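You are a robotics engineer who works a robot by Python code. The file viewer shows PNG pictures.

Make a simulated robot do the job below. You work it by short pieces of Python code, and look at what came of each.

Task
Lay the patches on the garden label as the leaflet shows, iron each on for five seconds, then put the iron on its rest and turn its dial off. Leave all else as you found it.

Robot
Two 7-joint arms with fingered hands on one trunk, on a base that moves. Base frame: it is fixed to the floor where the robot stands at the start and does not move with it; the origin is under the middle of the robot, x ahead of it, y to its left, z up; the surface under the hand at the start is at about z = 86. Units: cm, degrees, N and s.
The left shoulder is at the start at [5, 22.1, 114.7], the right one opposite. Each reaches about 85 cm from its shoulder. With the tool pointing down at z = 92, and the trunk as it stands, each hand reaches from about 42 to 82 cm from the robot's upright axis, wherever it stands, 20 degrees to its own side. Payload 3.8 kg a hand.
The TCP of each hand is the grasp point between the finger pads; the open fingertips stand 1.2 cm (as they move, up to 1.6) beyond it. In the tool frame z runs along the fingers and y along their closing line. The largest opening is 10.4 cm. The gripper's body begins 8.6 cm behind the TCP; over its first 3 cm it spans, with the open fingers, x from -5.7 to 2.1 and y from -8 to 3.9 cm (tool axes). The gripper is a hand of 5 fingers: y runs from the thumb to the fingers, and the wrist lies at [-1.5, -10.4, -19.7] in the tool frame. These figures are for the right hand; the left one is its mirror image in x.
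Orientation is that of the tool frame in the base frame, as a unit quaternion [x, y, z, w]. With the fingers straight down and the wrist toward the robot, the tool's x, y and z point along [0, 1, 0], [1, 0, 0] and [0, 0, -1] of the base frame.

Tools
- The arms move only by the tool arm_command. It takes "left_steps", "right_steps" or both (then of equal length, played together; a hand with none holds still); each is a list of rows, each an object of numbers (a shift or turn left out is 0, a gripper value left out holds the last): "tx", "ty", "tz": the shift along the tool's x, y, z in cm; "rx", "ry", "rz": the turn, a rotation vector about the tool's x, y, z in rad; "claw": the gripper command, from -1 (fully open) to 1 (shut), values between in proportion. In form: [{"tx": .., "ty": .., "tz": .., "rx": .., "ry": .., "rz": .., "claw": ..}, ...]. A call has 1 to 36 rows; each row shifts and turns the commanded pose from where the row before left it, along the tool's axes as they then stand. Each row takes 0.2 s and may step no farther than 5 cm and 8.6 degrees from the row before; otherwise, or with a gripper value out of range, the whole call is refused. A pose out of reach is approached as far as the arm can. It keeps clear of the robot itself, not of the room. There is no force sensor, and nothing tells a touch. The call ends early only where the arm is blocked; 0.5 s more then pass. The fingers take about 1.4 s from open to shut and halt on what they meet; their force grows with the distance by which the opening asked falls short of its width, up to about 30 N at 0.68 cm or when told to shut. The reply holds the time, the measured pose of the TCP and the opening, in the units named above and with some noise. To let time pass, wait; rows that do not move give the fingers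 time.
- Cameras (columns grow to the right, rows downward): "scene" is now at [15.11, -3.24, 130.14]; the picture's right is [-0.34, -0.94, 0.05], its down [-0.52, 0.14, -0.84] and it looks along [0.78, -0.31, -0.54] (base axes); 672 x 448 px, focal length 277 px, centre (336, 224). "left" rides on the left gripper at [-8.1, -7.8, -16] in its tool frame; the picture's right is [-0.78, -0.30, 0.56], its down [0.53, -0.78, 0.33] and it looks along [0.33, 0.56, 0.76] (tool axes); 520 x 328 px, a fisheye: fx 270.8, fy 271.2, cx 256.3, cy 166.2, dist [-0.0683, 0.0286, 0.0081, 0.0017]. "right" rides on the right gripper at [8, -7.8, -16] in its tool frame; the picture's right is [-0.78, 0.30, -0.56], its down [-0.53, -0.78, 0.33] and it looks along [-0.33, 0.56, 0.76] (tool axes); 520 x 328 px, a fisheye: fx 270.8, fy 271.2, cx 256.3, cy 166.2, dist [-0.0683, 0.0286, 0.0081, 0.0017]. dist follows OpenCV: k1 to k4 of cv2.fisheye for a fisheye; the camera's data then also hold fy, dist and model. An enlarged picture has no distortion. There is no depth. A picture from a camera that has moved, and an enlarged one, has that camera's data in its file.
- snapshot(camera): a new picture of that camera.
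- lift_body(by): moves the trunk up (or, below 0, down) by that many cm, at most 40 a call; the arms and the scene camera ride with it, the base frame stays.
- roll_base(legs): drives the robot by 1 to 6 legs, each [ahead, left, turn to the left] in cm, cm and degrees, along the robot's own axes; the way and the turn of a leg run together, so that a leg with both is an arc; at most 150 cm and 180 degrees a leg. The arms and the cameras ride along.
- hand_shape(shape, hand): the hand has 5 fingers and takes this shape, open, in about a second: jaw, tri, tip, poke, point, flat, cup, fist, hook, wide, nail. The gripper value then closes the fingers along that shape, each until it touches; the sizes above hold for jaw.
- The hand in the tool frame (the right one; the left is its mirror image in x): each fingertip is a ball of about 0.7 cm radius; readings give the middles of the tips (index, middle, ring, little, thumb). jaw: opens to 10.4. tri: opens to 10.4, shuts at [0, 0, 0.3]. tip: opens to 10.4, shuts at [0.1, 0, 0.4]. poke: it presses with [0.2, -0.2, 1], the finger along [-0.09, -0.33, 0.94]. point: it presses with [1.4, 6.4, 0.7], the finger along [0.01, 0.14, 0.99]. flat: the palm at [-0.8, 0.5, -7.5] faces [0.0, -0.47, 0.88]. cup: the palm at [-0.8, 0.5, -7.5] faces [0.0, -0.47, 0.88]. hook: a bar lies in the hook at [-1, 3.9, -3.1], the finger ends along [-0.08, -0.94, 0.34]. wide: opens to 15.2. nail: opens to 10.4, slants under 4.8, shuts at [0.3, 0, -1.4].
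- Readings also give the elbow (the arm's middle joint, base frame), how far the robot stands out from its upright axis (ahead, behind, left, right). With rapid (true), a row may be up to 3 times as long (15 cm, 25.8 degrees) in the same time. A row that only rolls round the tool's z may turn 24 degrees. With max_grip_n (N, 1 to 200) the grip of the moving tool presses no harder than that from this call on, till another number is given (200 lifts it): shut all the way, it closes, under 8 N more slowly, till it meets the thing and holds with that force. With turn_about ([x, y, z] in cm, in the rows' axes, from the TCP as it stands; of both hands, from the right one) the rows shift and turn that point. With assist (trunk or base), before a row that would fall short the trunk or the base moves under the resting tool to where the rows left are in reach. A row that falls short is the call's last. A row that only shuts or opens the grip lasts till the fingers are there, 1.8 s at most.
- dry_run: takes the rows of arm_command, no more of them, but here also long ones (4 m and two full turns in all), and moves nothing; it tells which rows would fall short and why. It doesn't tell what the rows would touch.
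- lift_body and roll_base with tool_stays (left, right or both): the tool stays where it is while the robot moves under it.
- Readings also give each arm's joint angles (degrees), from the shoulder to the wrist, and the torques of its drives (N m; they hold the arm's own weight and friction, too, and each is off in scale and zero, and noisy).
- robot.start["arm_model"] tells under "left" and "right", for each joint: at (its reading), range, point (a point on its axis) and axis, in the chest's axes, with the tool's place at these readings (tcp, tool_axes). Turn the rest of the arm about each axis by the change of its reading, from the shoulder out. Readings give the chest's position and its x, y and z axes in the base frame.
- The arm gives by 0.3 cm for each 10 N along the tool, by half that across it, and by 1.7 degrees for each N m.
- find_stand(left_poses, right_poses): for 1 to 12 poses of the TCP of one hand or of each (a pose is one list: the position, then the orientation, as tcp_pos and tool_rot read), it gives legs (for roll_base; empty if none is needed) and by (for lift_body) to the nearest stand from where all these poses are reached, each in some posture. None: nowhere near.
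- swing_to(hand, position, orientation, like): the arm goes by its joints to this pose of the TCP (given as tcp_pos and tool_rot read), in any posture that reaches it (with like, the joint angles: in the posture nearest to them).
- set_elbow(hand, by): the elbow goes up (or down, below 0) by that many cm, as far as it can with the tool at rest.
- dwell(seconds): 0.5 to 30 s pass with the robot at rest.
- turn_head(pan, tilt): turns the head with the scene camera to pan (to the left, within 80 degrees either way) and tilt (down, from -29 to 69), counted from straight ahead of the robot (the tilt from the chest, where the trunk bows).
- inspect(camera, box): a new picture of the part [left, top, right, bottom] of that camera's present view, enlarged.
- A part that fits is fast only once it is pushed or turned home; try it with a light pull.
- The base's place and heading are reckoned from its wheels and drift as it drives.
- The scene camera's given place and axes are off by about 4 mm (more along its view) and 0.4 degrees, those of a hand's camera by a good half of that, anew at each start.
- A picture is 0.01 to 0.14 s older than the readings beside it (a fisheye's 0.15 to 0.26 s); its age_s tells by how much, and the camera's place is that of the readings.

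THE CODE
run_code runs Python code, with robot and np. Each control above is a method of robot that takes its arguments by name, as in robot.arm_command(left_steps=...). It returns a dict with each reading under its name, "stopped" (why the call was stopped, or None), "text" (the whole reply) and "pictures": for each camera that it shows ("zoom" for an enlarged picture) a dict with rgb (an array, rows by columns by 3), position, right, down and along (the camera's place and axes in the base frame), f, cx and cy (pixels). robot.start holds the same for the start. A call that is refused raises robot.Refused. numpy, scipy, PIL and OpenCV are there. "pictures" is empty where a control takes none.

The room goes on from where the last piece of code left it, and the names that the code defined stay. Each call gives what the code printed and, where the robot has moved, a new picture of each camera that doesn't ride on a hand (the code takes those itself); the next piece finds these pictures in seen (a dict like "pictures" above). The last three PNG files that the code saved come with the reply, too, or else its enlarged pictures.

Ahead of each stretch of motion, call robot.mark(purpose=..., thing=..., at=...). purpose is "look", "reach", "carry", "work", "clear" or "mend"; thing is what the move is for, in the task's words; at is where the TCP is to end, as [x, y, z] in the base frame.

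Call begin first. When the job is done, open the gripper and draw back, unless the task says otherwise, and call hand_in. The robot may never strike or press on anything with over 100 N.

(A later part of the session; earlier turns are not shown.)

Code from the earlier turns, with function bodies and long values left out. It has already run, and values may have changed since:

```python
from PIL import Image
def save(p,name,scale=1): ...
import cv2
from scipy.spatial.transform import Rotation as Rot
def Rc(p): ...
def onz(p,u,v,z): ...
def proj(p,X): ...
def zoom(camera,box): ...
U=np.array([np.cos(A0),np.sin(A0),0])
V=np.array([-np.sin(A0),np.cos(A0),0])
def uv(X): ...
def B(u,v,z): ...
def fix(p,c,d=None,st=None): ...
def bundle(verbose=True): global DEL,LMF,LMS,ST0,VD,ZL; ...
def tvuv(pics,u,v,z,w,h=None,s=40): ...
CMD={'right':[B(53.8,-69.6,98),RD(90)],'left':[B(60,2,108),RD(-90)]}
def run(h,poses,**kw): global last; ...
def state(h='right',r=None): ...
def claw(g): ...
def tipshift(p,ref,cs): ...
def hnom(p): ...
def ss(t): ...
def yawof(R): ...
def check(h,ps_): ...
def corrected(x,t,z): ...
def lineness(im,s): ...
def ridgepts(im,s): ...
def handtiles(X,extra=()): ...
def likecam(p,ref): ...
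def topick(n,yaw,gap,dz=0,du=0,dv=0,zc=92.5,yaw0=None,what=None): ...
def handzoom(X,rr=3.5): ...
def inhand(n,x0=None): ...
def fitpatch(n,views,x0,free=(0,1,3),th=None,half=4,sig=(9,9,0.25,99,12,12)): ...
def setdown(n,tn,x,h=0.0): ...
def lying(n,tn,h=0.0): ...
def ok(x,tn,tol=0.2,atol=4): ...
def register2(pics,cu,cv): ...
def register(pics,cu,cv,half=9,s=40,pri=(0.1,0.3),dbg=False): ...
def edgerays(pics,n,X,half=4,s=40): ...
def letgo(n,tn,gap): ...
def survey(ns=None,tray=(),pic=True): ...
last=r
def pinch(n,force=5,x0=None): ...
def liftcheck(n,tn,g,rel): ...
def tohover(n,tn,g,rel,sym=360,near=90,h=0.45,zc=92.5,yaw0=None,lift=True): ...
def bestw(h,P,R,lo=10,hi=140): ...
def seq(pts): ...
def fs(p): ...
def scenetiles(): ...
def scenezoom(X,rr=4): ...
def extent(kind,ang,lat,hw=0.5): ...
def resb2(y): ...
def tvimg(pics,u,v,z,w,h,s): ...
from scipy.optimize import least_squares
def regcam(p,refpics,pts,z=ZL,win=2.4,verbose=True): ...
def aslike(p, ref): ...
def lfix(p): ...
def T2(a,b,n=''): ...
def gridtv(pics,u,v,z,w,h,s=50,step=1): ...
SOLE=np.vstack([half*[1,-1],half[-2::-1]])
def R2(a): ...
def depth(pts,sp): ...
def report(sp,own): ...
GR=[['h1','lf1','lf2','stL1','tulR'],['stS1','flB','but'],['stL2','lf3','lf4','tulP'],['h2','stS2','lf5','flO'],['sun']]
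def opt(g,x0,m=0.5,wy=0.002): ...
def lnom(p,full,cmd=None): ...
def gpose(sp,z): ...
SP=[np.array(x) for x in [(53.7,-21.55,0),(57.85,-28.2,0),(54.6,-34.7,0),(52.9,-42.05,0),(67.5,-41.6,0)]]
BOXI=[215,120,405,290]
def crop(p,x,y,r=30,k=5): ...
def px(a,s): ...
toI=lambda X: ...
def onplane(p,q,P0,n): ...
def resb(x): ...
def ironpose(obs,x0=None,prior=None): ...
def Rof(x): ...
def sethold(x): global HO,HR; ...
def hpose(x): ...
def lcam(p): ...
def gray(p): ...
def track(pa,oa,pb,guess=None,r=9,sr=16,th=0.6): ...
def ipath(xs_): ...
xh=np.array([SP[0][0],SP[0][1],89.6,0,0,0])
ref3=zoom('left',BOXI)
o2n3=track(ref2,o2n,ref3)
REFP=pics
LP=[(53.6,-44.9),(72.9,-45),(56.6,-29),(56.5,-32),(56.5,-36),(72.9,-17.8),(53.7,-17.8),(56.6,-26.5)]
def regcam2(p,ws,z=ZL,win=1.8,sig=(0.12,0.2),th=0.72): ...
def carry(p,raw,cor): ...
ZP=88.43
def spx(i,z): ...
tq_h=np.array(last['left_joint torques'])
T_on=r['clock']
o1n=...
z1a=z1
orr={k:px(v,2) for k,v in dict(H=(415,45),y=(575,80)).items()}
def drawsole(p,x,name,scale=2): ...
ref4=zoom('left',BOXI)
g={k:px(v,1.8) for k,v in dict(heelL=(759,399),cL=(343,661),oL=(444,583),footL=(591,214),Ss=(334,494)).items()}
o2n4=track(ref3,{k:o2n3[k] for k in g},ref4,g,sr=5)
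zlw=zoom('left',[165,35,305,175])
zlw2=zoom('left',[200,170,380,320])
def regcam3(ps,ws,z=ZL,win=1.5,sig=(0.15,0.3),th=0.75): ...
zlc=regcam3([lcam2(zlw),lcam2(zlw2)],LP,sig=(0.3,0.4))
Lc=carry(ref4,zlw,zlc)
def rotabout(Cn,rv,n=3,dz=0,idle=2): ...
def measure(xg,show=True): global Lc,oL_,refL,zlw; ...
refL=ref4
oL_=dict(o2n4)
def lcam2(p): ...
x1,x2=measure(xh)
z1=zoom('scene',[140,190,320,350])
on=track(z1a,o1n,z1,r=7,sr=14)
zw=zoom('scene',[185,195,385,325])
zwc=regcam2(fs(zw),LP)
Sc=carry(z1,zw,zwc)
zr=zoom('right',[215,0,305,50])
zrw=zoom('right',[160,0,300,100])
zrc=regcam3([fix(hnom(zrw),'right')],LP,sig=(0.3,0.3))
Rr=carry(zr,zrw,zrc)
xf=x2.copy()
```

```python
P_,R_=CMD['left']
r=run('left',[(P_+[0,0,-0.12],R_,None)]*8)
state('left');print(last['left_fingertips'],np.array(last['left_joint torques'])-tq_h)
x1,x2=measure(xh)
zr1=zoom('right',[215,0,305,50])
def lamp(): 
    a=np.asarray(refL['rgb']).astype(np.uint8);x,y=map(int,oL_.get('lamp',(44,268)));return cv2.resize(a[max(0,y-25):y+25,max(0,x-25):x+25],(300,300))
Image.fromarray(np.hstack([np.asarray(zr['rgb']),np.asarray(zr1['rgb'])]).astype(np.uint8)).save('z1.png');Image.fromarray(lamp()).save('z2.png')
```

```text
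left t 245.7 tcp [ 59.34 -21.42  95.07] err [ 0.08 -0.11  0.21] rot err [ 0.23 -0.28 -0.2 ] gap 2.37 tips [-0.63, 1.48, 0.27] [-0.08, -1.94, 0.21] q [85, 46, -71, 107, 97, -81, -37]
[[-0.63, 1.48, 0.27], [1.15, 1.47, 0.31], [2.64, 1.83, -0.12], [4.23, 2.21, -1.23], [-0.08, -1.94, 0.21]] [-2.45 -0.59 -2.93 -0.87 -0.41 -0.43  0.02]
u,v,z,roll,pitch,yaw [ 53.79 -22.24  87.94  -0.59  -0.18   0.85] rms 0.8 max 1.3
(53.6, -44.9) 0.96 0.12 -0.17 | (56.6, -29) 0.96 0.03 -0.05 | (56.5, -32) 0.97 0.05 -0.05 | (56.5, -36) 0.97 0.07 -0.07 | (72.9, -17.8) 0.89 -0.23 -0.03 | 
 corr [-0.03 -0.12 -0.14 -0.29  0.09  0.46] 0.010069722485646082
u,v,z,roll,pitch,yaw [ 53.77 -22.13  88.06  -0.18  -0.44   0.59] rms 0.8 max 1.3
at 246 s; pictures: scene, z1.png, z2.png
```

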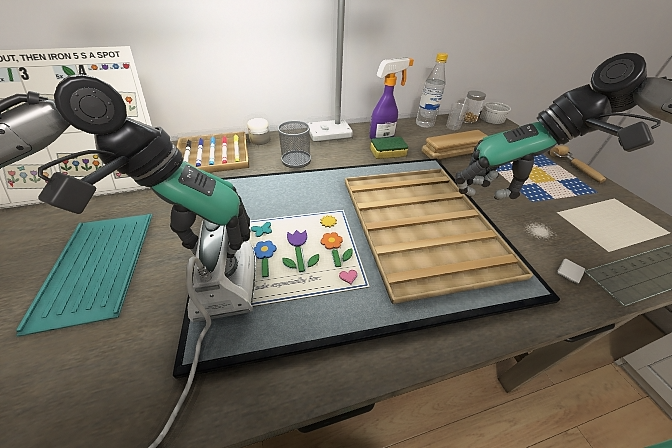

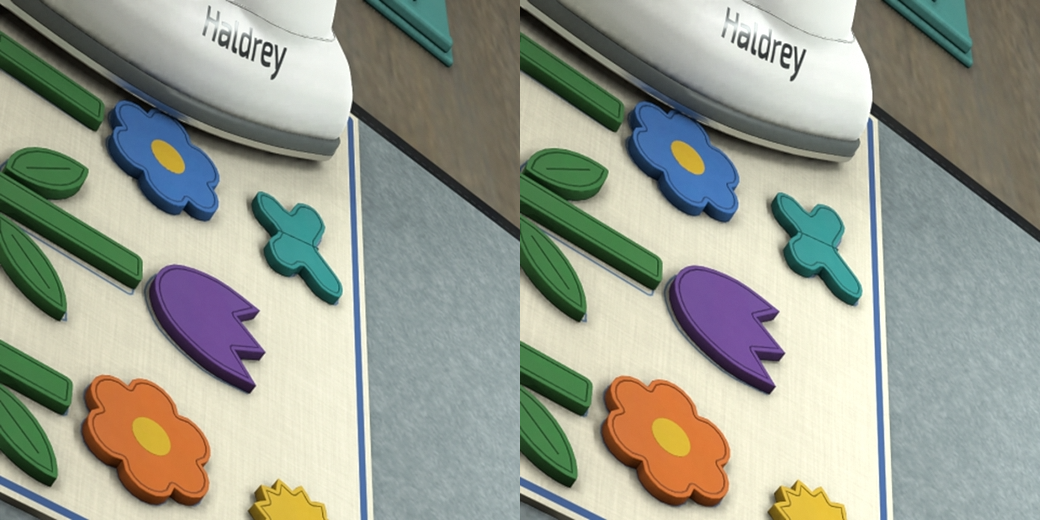

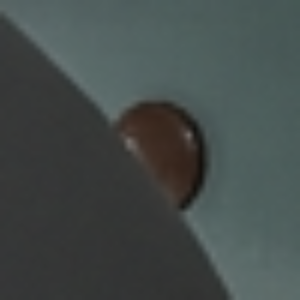

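```python
sethold(np.array([53.75,-22.1,88.43-0.3,0,0,0.7]))   # commanded pose now = flat, 0.3 below touch
ZPR=88.13
P_,R_=CMD['left']
def hop(x0,x1,h=90.3,zend=89.3):
    D=np.linalg.norm((x1-x0)[:2]);out=[]
    if D<9: prof=[(0,88.8),(0.02,89.8),(0.2,h),(0.55,h+0.1),(0.87,h-0.2),(1,zend+0.3),(1,zend)]
    else: prof=[(0,88.8),(0.02,89.8),(0.13,h),(0.35,h+0.1),(0.6,h+0.1),(0.82,h),(0.96,h-0.3),(1,zend+0.2),(1,zend)]
    for s1,z in prof:
        x=x0+(x1-x0)*s1;x[2]=z;out.append(x)
    return out
XN=np.array([53.75,-22.1,ZPR,0,0,0.7])
n=int(round((248.9-last['clock'])/0.2));print(n)
r=run('left',[(P_,R_,None)]*n);print('held till',r['clock'])
robot.mark(purpose='work',thing='iron the patches',at=[float(x) for x in hpose(spx(1,ZP))[0]])
r=run('left',ipath(hop(XN,spx(1,89.3))+[spx(1,89.3)]))
state('left');print(last['left_fingertips'],np.array(last['left_joint torques'])-tq_h)
x1,x2=measure(spx(1,89.3))
z1=zoom('scene',[180,190,360,350]);save(z1,'z1.png',2.2)
zr=zoom('right',[190,0,305,70]);save(zr,'z2.png',2)
lf=robot.snapshot(camera='left')['pictures']['left'];save(lf,'z3.png',2)
```

```text
16
held till 249.2
left t 250.8 tcp [ 63.41 -27.47  96.18] err [0.04 0.01 0.15] rot err [ 0.01  0.   -0.06] gap 2.23 tips [-0.58, 1.69, 0.36] [-0.13, -1.98, 0.13] q [88, 32, -72, 92, 95, -83, -38]
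[[-0.58, 1.69, 0.36], [1.15, 1.47, 0.31], [2.64, 1.83, -0.12], [4.29, 2.27, -1.35], [-0.13, -1.98, 0.13]] [ 2.41 -1.13  0.13  0.33 -0.28  0.04  0.06]
lost heelL 0.45; u,v,z,roll,pitch,yaw [ 57.74 -28.79  89.19  -2.36   0.9    1.2 ] rms 0.56 max 1.2
(53.6, -44.9) 0.97 0.12 -0.03 | (72.9, -17.8) 0.96 -0.15 -0.05 | 
 corr [-0.01 -0.   -0.16  0.03  0.04  0.32] 0.00447613688796622
u,v,z,roll,pitch,yaw [ 57.71 -28.7   89.33  -2.26   0.81   0.91] rms 0.56 max 1.2
at 251 s; pictures: scene, z1.png, z2.png, z3.png
```

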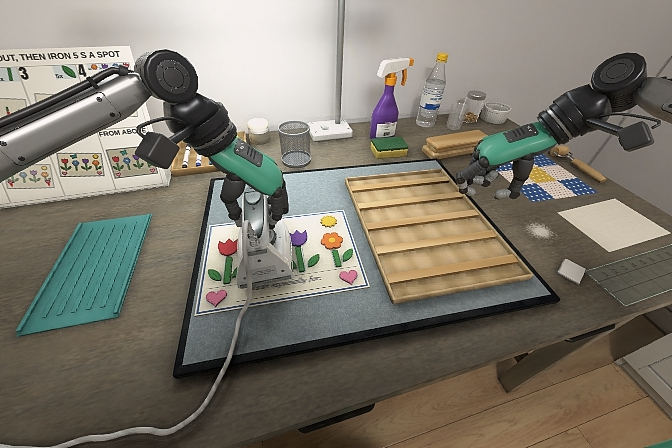

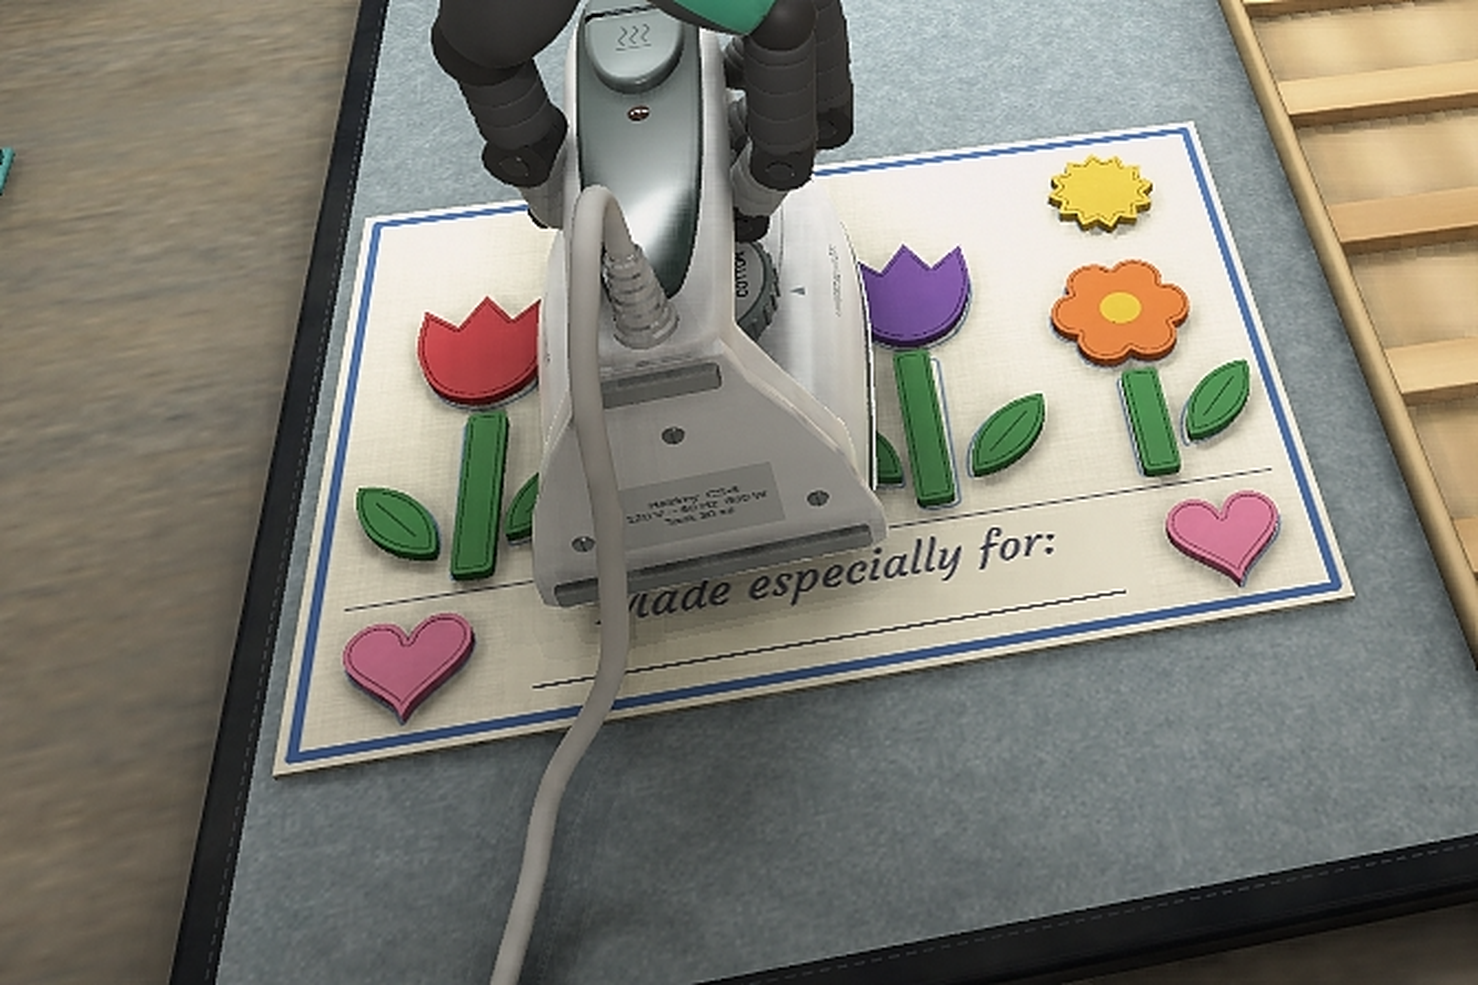

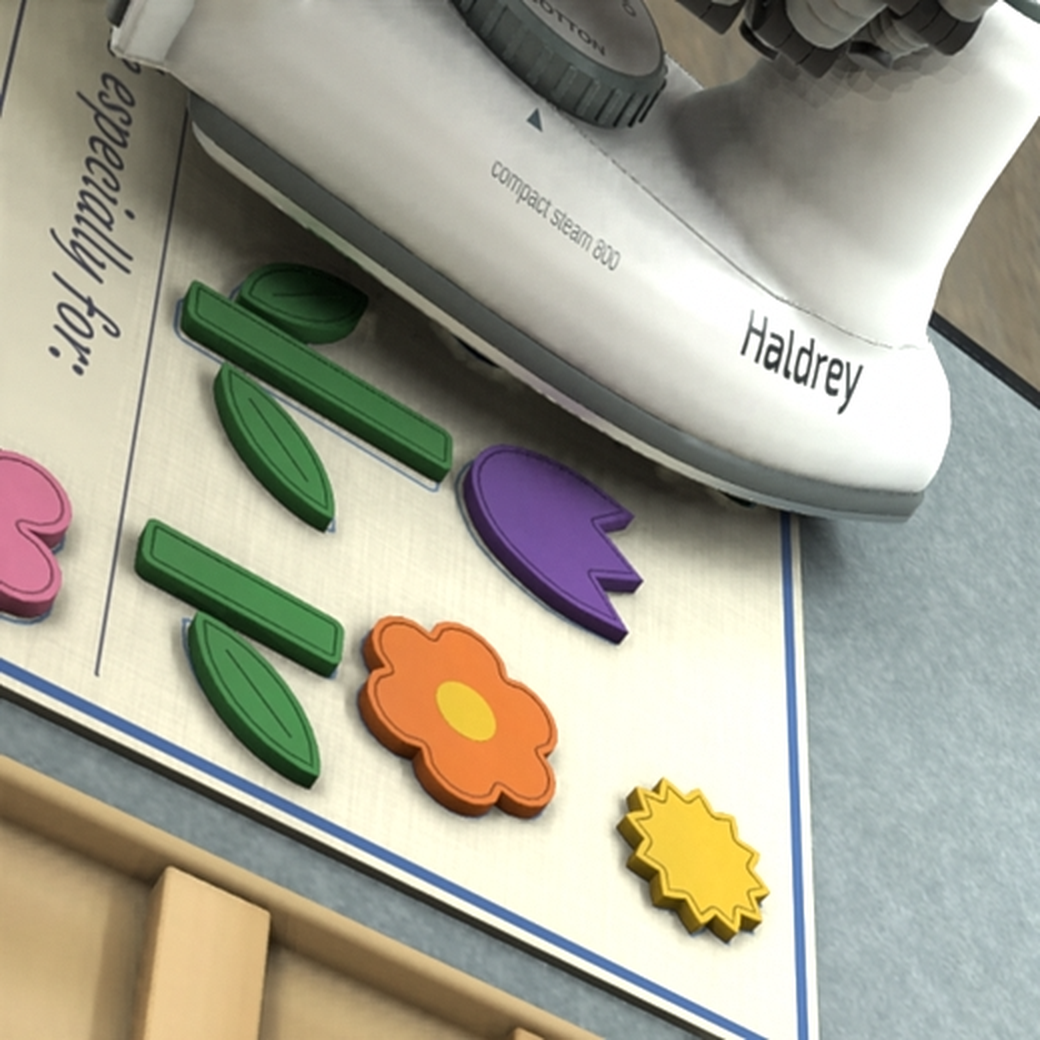

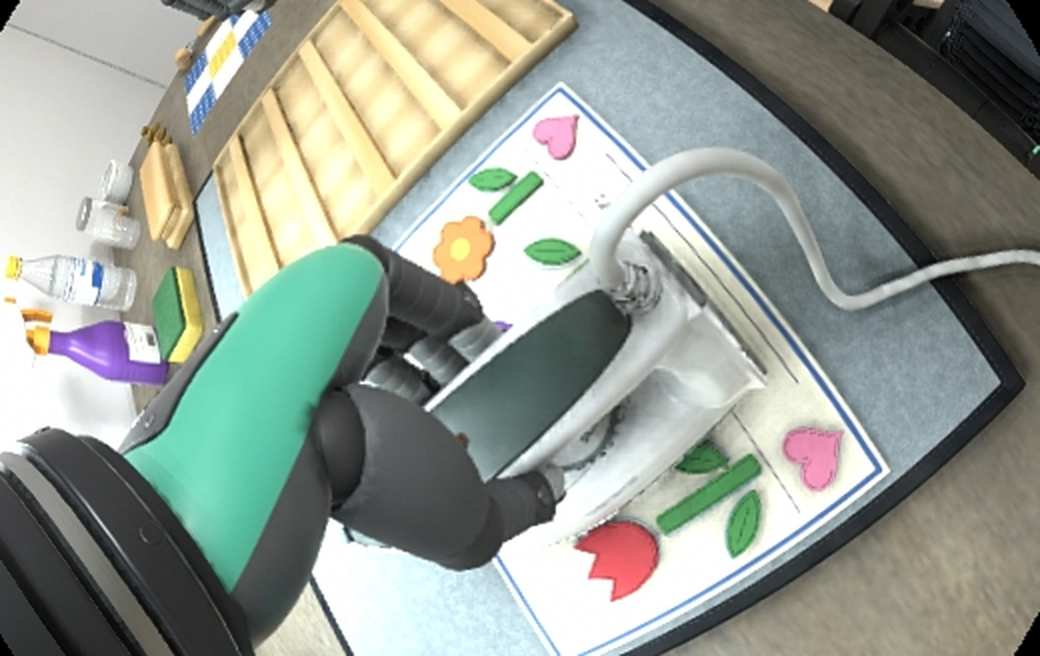

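```python
BL=np.array([0,-0.03,0,-0.18,-0.44,0])   # left-camera reading of a flat sole
def press(i,xnow,extra=(0,0)):
    global T_on
    sethold(xnow)
    xs_=[]
    for f_,z in [(0.6,89.1),(1,88.75),(1,88.35),(1,ZPR-0.03),(1,ZPR-0.03),(1,ZPR-0.03)]:
        t=spx(i,z);t[3:5]=extra;x=xnow+(t-xnow)*f_;x[2]=z;xs_.append(x)
    t0=last['clock'];r=run('left',ipath(xs_));T_on=r['clock']-0.5
    state('left');print(last['left_fingertips'],np.array(last['left_joint torques'])-tq_h)
tq_h=np.array(last['left_joint torques'])
press(1,np.array([57.71,-28.67,89.4,-2.1,1.2,0.95]),extra=(0.2,0))
x1,x2=measure(spx(1,88.4))
zr=zoom('right',[190,0,305,70]);zrw=zoom('right',[160,0,300,100]);zrc=regcam3([fix(hnom(zrw),'right')],LP,sig=(0.3,0.3));Rr=carry(zr,zrw,zrc)
xf=x2.copy();xf[2:5]=[88.43,0,0];drawsole(Rr,xf,'z1.png');save(refL,'z2.png',1.8)
```

```text
left t 252.2 tcp [ 63.39 -27.42  95.16] err [ 0.   -0.04  0.27] rot err [-0.13  0.11  0.1 ] gap 2.23 tips [-0.58, 1.69, 0.36] [-0.13, -1.98, 0.13] q [88, 31, -73, 93, 93, -83, -38]
[[-0.58, 1.69, 0.36], [1.15, 1.47, 0.31], [2.64, 1.83, -0.12], [4.33, 2.08, -1.3], [-0.13, -1.98, 0.13]] [-2.12  0.76 -2.14 -0.56 -0.23 -0.41 -0.04]
u,v,z,roll,pitch,yaw [ 57.87 -28.27  87.93   0.39  -0.2    0.36] rms 0.6 max 1.2
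(53.6, -44.9) 0.84 0.03 0.07 | (72.9, -17.8) 0.97 -0.07 -0.1 | 
 corr [-0.02  0.01 -0.15 -0.02 -0.01 -0.03] 0.002143070779233369
u,v,z,roll,pitch,yaw [ 57.85 -28.22  88.07   0.38  -0.21   0.39] rms 0.6 max 1.2
(53.6, -44.9) 0.88 0.15 0.4 | (72.9, -45) 0.83 0.3 0.4 | (56.5, -36) 0.93 0.15 0.55 | 
 corr [-0.18  0.06  0.   -0.2  -0.02 -0.1 ] 0.015463439565337467
at 252 s; pictures: scene, z1.png, z2.png
```

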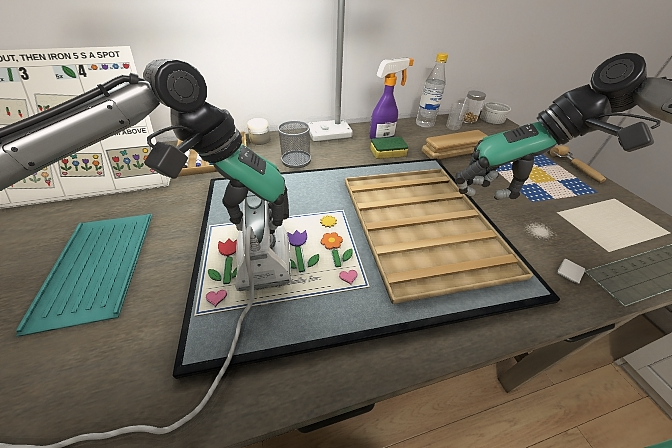

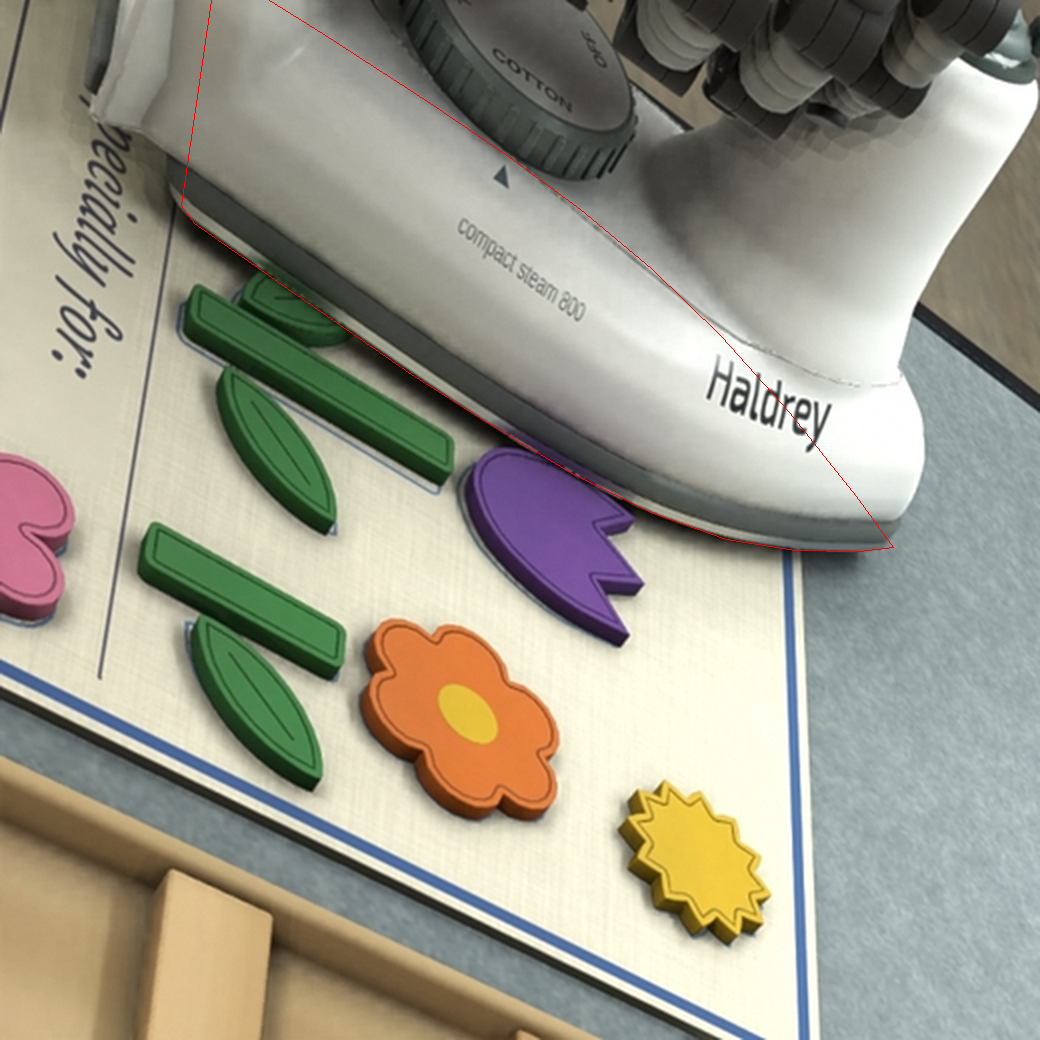

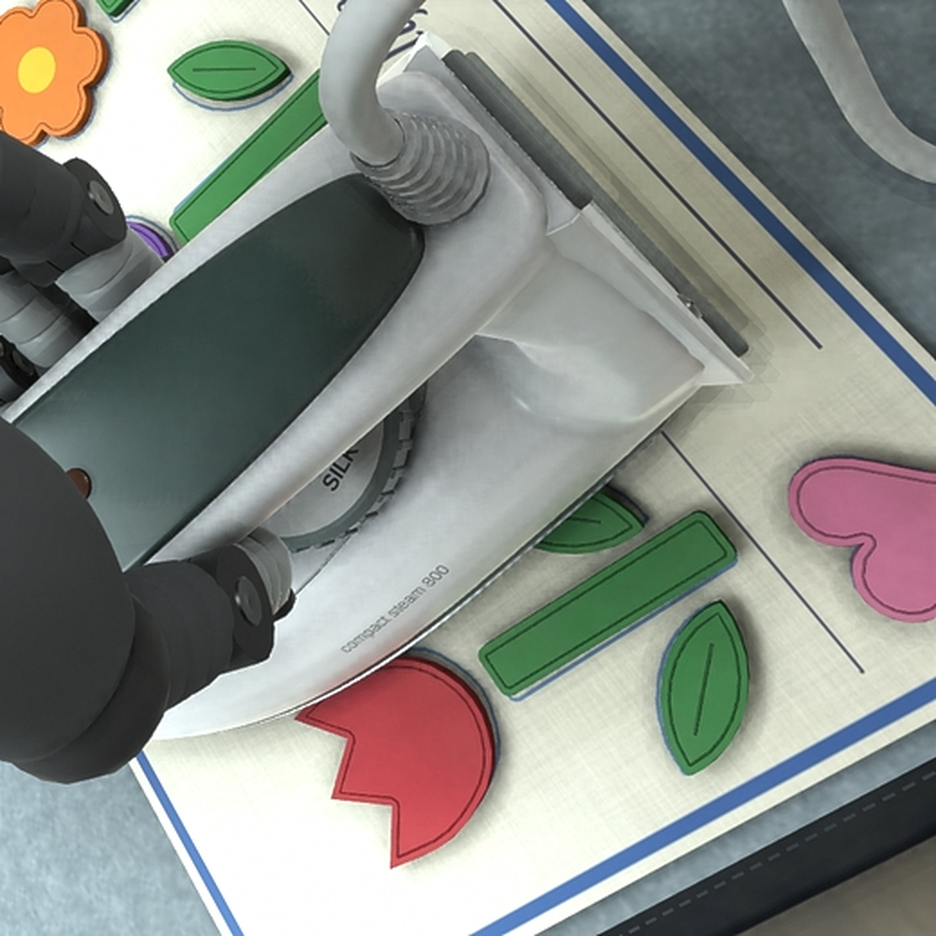

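```python
def holdgo(i,xflat,T=5.5):
    """finish the hold, lift, go over spot i"""
    global zend
    P_,R_=CMD['left']
    n=int(round((T_on+T-0.3-last['clock'])/0.2))
    r=run('left',[(P_,R_,None)]*n);print('held',round(r['clock']-T_on,1));state('left')
    zend=zoom('right',[190,0,305,70])
    xflat=np.array(xflat,float);sethold(xflat)
    robot.mark(purpose='work',thing='iron the patches',at=[float(x) for x in hpose(spx(i,ZP))[0]])
    r=run('left',ipath(hop(xflat,spx(i,89.3))+[spx(i,89.3)]))
    state('left');print(last['left_fingertips'],np.array(last['left_joint torques'])-tq_h)
LP+= [(53.6,-17.8),(56.5,-27)]
holdgo(2,[57.8,-28.22,ZPR-0.03,0,0,0.39])
x1,x2=measure(spx(2,89.3))
z1=zoom('scene',[180,190,360,350]);save(z1,'z1.png',2.2)
Image.fromarray(np.hstack([np.asarray(zr['rgb']),np.asarray(zend['rgb'])]).astype(np.uint8)).save('z2.png')
save(refL,'z3.png',1.8)
```

```text
held 5.2
left t 256.9 tcp [ 63.38 -27.38  95.13] err [-0.01 -0.    0.24] rot err [-0.01  0.12  0.11] gap 2.18 tips [-0.6, 1.6, 0.29] [-0.01, -1.88, 0.28] q [88, 31, -73, 93, 93, -83, -38]
left t 258.7 tcp [ 60.37 -33.78  96.16] err [0.18 0.12 0.07] rot err [0.1  0.3  0.07] gap 2.21 tips [-0.6, 1.6, 0.29] [-0.01, -1.88, 0.28] q [90, 23, -75, 94, 91, -82, -29]
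[[-0.6, 1.6, 0.29], [1.15, 1.47, 0.31], [2.66, 1.77, 0.05], [4.3, 2.2, -1.26], [-0.01, -1.88, 0.28]] [-0.72 -0.31  0.11 -0.15 -0.05 -0.13 -0.03]
u,v,z,roll,pitch,yaw [ 54.69 -34.79  89.16  -0.58   0.05  -1.27] rms 0.68 max 1.4
(53.6, -44.9) 0.97 0.03 -0.25 | (56.6, -29) 0.93 0.03 -0.23 | (56.6, -26.5) 0.96 0.03 -0.23 | (56.5, -27) 0.97 0.03 -0.23 | 
 corr [ 0.1   0.11 -0.06 -0.09  0.1   0.03] 0.0008245490862037741
u,v,z,roll,pitch,yaw [ 54.66 -34.57  89.14  -0.44   0.07  -1.26] rms 0.68 max 1.4
at 259 s; pictures: scene, z1.png, z2.png, z3.png
```

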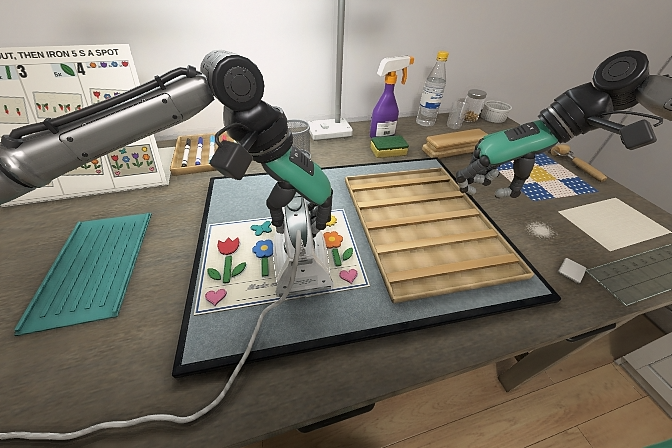

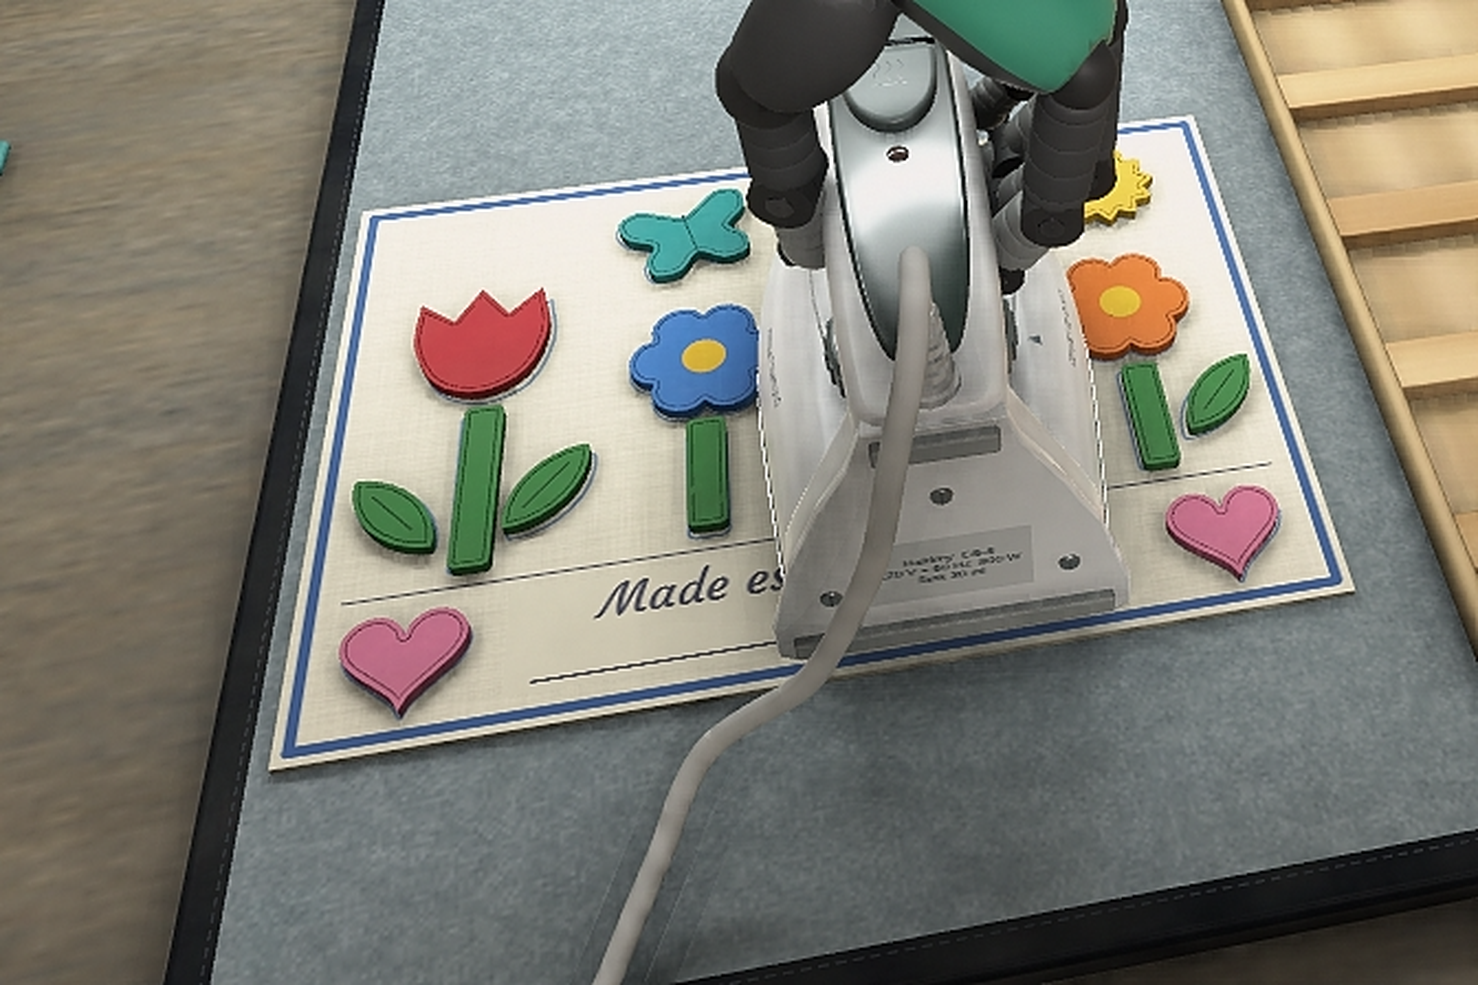

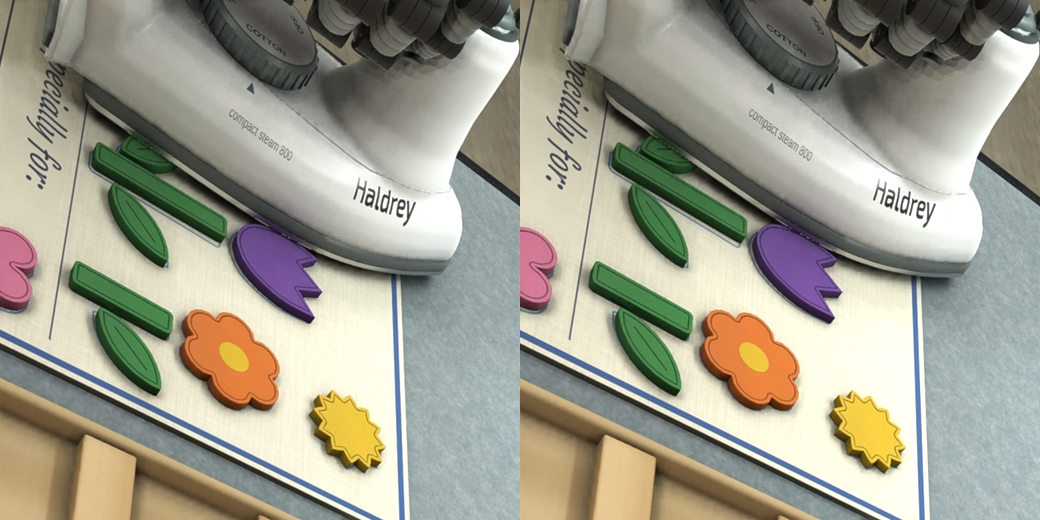

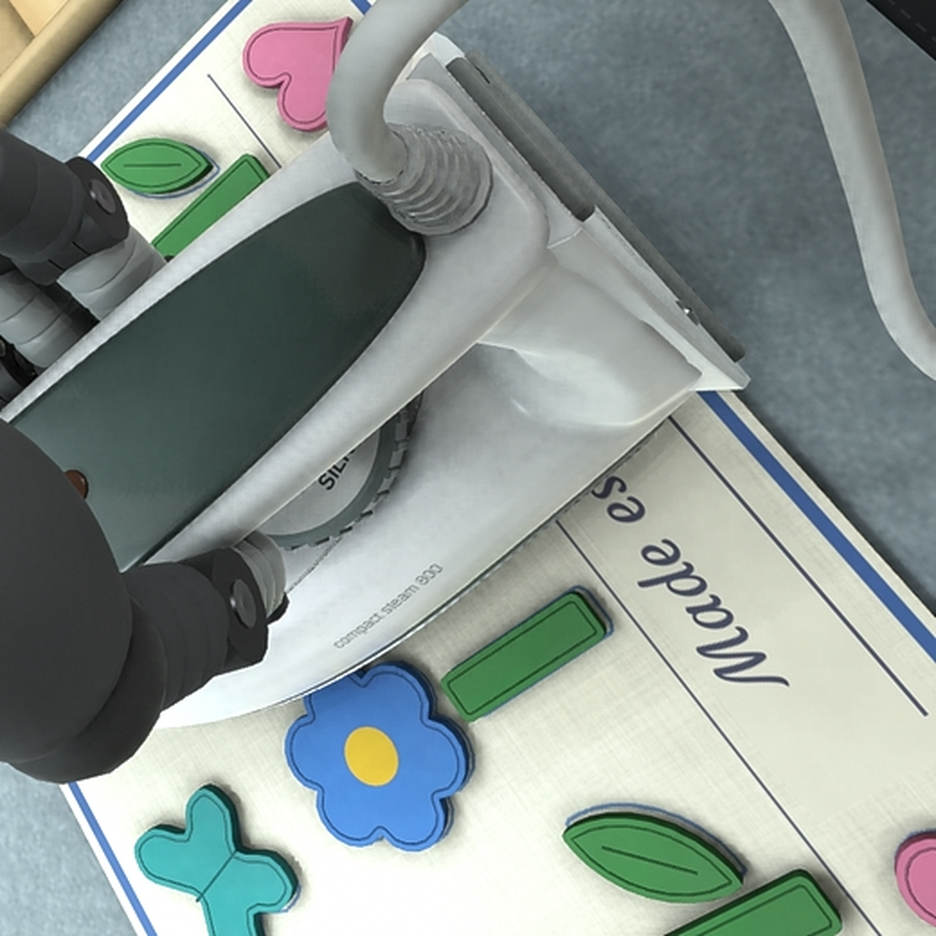

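```python
tq_h=np.array(last['left_joint torques'])
press(2,np.array([54.64,-34.6,89.33,-0.7,0.35,-1.2]))
x1,x2=measure(spx(2,88.4))
def rview(x2):
    global zr,Rr
    zr=zoom('right',[175,0,305,85]);zrw=zoom('right',[160,0,300,100]);zrc=regcam3([fix(hnom(zrw),'right')],LP,sig=(0.3,0.3));Rr=carry(zr,zrw,zrc)
    xf=x2.copy();xf[2:5]=[88.43,0,0];drawsole(Rr,xf,'z1.png');save(refL,'z2.png',1.8)
rview(x2);report(np.array([x2[0],x2[1],x2[5]]),GR[2])
```

```text
left t 260.0 tcp [ 60.18 -34.05  95.14] err [ 0.09 -0.09  0.24] rot err [-0.05  0.04  0.2 ] gap 2.21 tips [-0.6, 1.6, 0.29] [-0.04, -1.97, 0.24] q [90, 23, -76, 95, 90, -82, -27]
[[-0.6, 1.6, 0.29], [1.15, 1.47, 0.31], [2.68, 1.83, -0.14], [4.3, 2.2, -1.26], [-0.04, -1.97, 0.24]] [-0.75 -0.64 -1.59 -0.36 -0.24 -0.08  0.06]
u,v,z,roll,pitch,yaw [ 54.64 -34.97  87.94   0.33  -0.38   0.98] rms 0.7 max 1.4
(53.6, -44.9) 0.98 -0.0 -0.03 | (56.6, -29) 0.96 0.03 -0.1 | (56.6, -26.5) 0.98 0.03 -0.12 | (56.5, -27) 0.97 0.03 -0.12 | 
 corr [ 0.01  0.03 -0.15 -0.07  0.02 -0.1 ] 0.007046011361197202
u,v,z,roll,pitch,yaw [ 54.61 -34.87  88.05   0.36  -0.37   1.09] rms 0.7 max 1.4
(53.6, -44.9) 0.87 0.15 0.38 | (72.9, -45) 0.77 0.3 0.38 | 
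 corr [-0.16  0.13 -0.   -0.07 -0.07 -0.07] 0.0023388906977501733
[ 54.61 -34.87   1.09] own {'stL2': np.float64(3.52), 'lf3': np.float64(1.12), 'lf4': np.float64(1.19), 'tulP': np.float64(1.15)} others {'flB': (np.float64(0.0), np.float64(-2.13)), 'flO': (np.float64(0.0), np.float64(-2.08))}
at 260 s; pictures: scene, z1.png, z2.png
```

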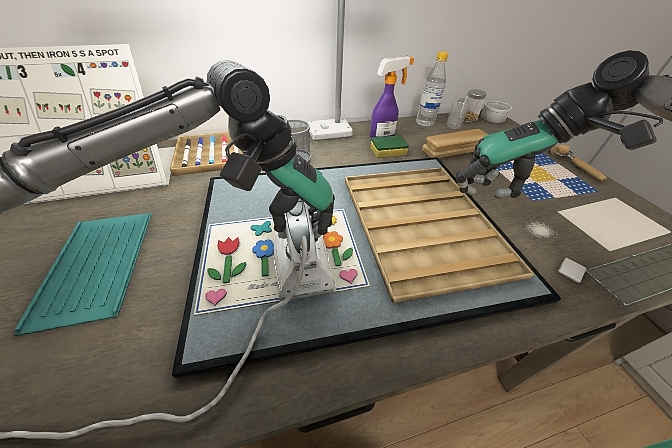

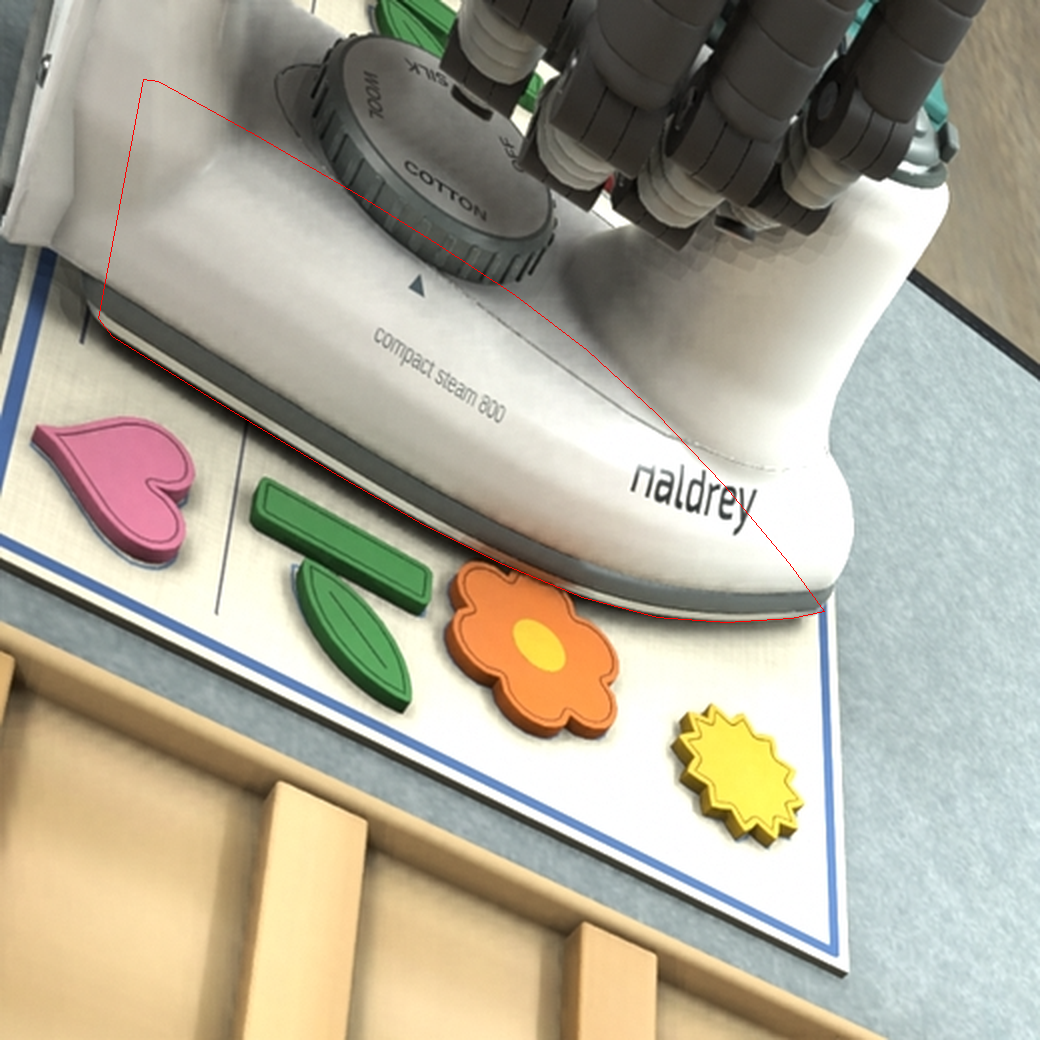

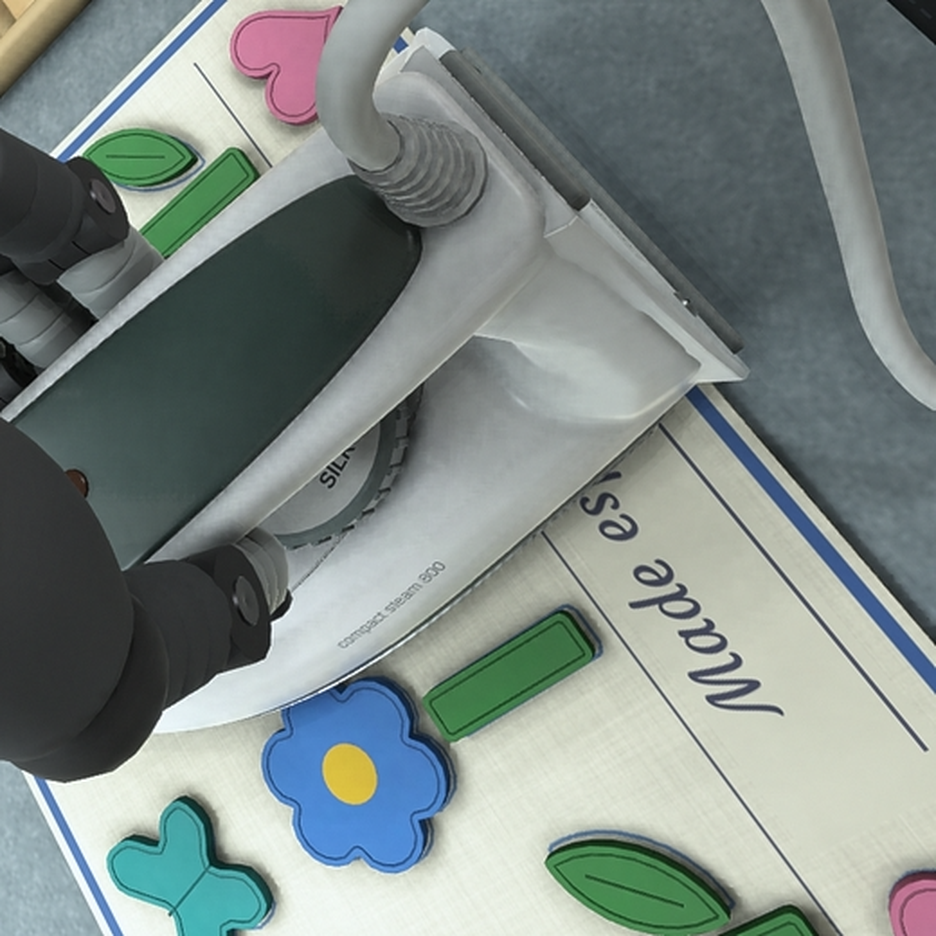

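```python
SP[3]=np.array([51.9,-42.3,4.5]);report(SP[3],GR[3]);print((SOLE@R2(SP[3][2]).T+SP[3][:2])[:,1].min())
holdgo(3,[54.58,-34.87,ZPR-0.03,0,0,1.0],T=5.6)
x1,x2=measure(spx(3,89.3))
z1=zoom('scene',[200,190,400,350]);save(z1,'z1.png',2.2)
zr2=zoom('right',[150,0,305,110]);save(zr2,'z2.png',2)
```

```text
[ 51.9 -42.3   4.5] own {'h2': np.float64(2.34), 'stS2': np.float64(3.26), 'lf5': np.float64(1.43), 'flO': np.float64(0.84)} others {'sun': (np.float64(0.15), np.float64(-0.55)), 'lf4': (np.float64(0.31), np.float64(-0.29))}
-46.37389417648519
held 5.4
left t 264.9 tcp [ 60.19 -34.05  95.13] err [ 0.1  -0.09  0.23] rot err [0.07 0.27 0.22] gap 2.14 tips [-0.49, 1.61, 0.32] [-0.04, -1.97, 0.24] q [90, 23, -76, 95, 90, -82, -27]
left t 266.7 tcp [ 57.54 -40.97  96.12] err [0.19 0.09 0.02] rot err [0.12 0.16 0.12] gap 2.14 tips [-0.56, 1.74, 0.24] [-0.04, -1.97, 0.24] q [92, 13, -78, 92, 87, -80, -15]
[[-0.56, 1.74, 0.24], [1.15, 1.47, 0.31], [2.68, 1.83, -0.14], [4.16, 2.13, -1.24], [-0.04, -1.97, 0.24]] [-0.65 -0.81 -0.06 -0.75 -0.26  0.16  0.  ]
u,v,z,roll,pitch,yaw [ 52.16 -42.76  89.03  -1.35  -1.42   5.57] rms 0.79 max 1.8
(56.6, -29) 0.97 -0.05 -0.28 | (56.5, -32) 0.98 -0.05 -0.25 | (56.5, -36) 0.97 -0.05 -0.23 | 
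 corr [ 0.02  0.11 -0.15 -0.14  0.06  0.03] 0.006103193495370363
u,v,z,roll,pitch,yaw [ 52.17 -42.55  89.13  -1.21  -1.46   5.61] rms 0.79 max 1.8
at 267 s; pictures: scene, z1.png, z2.png
```

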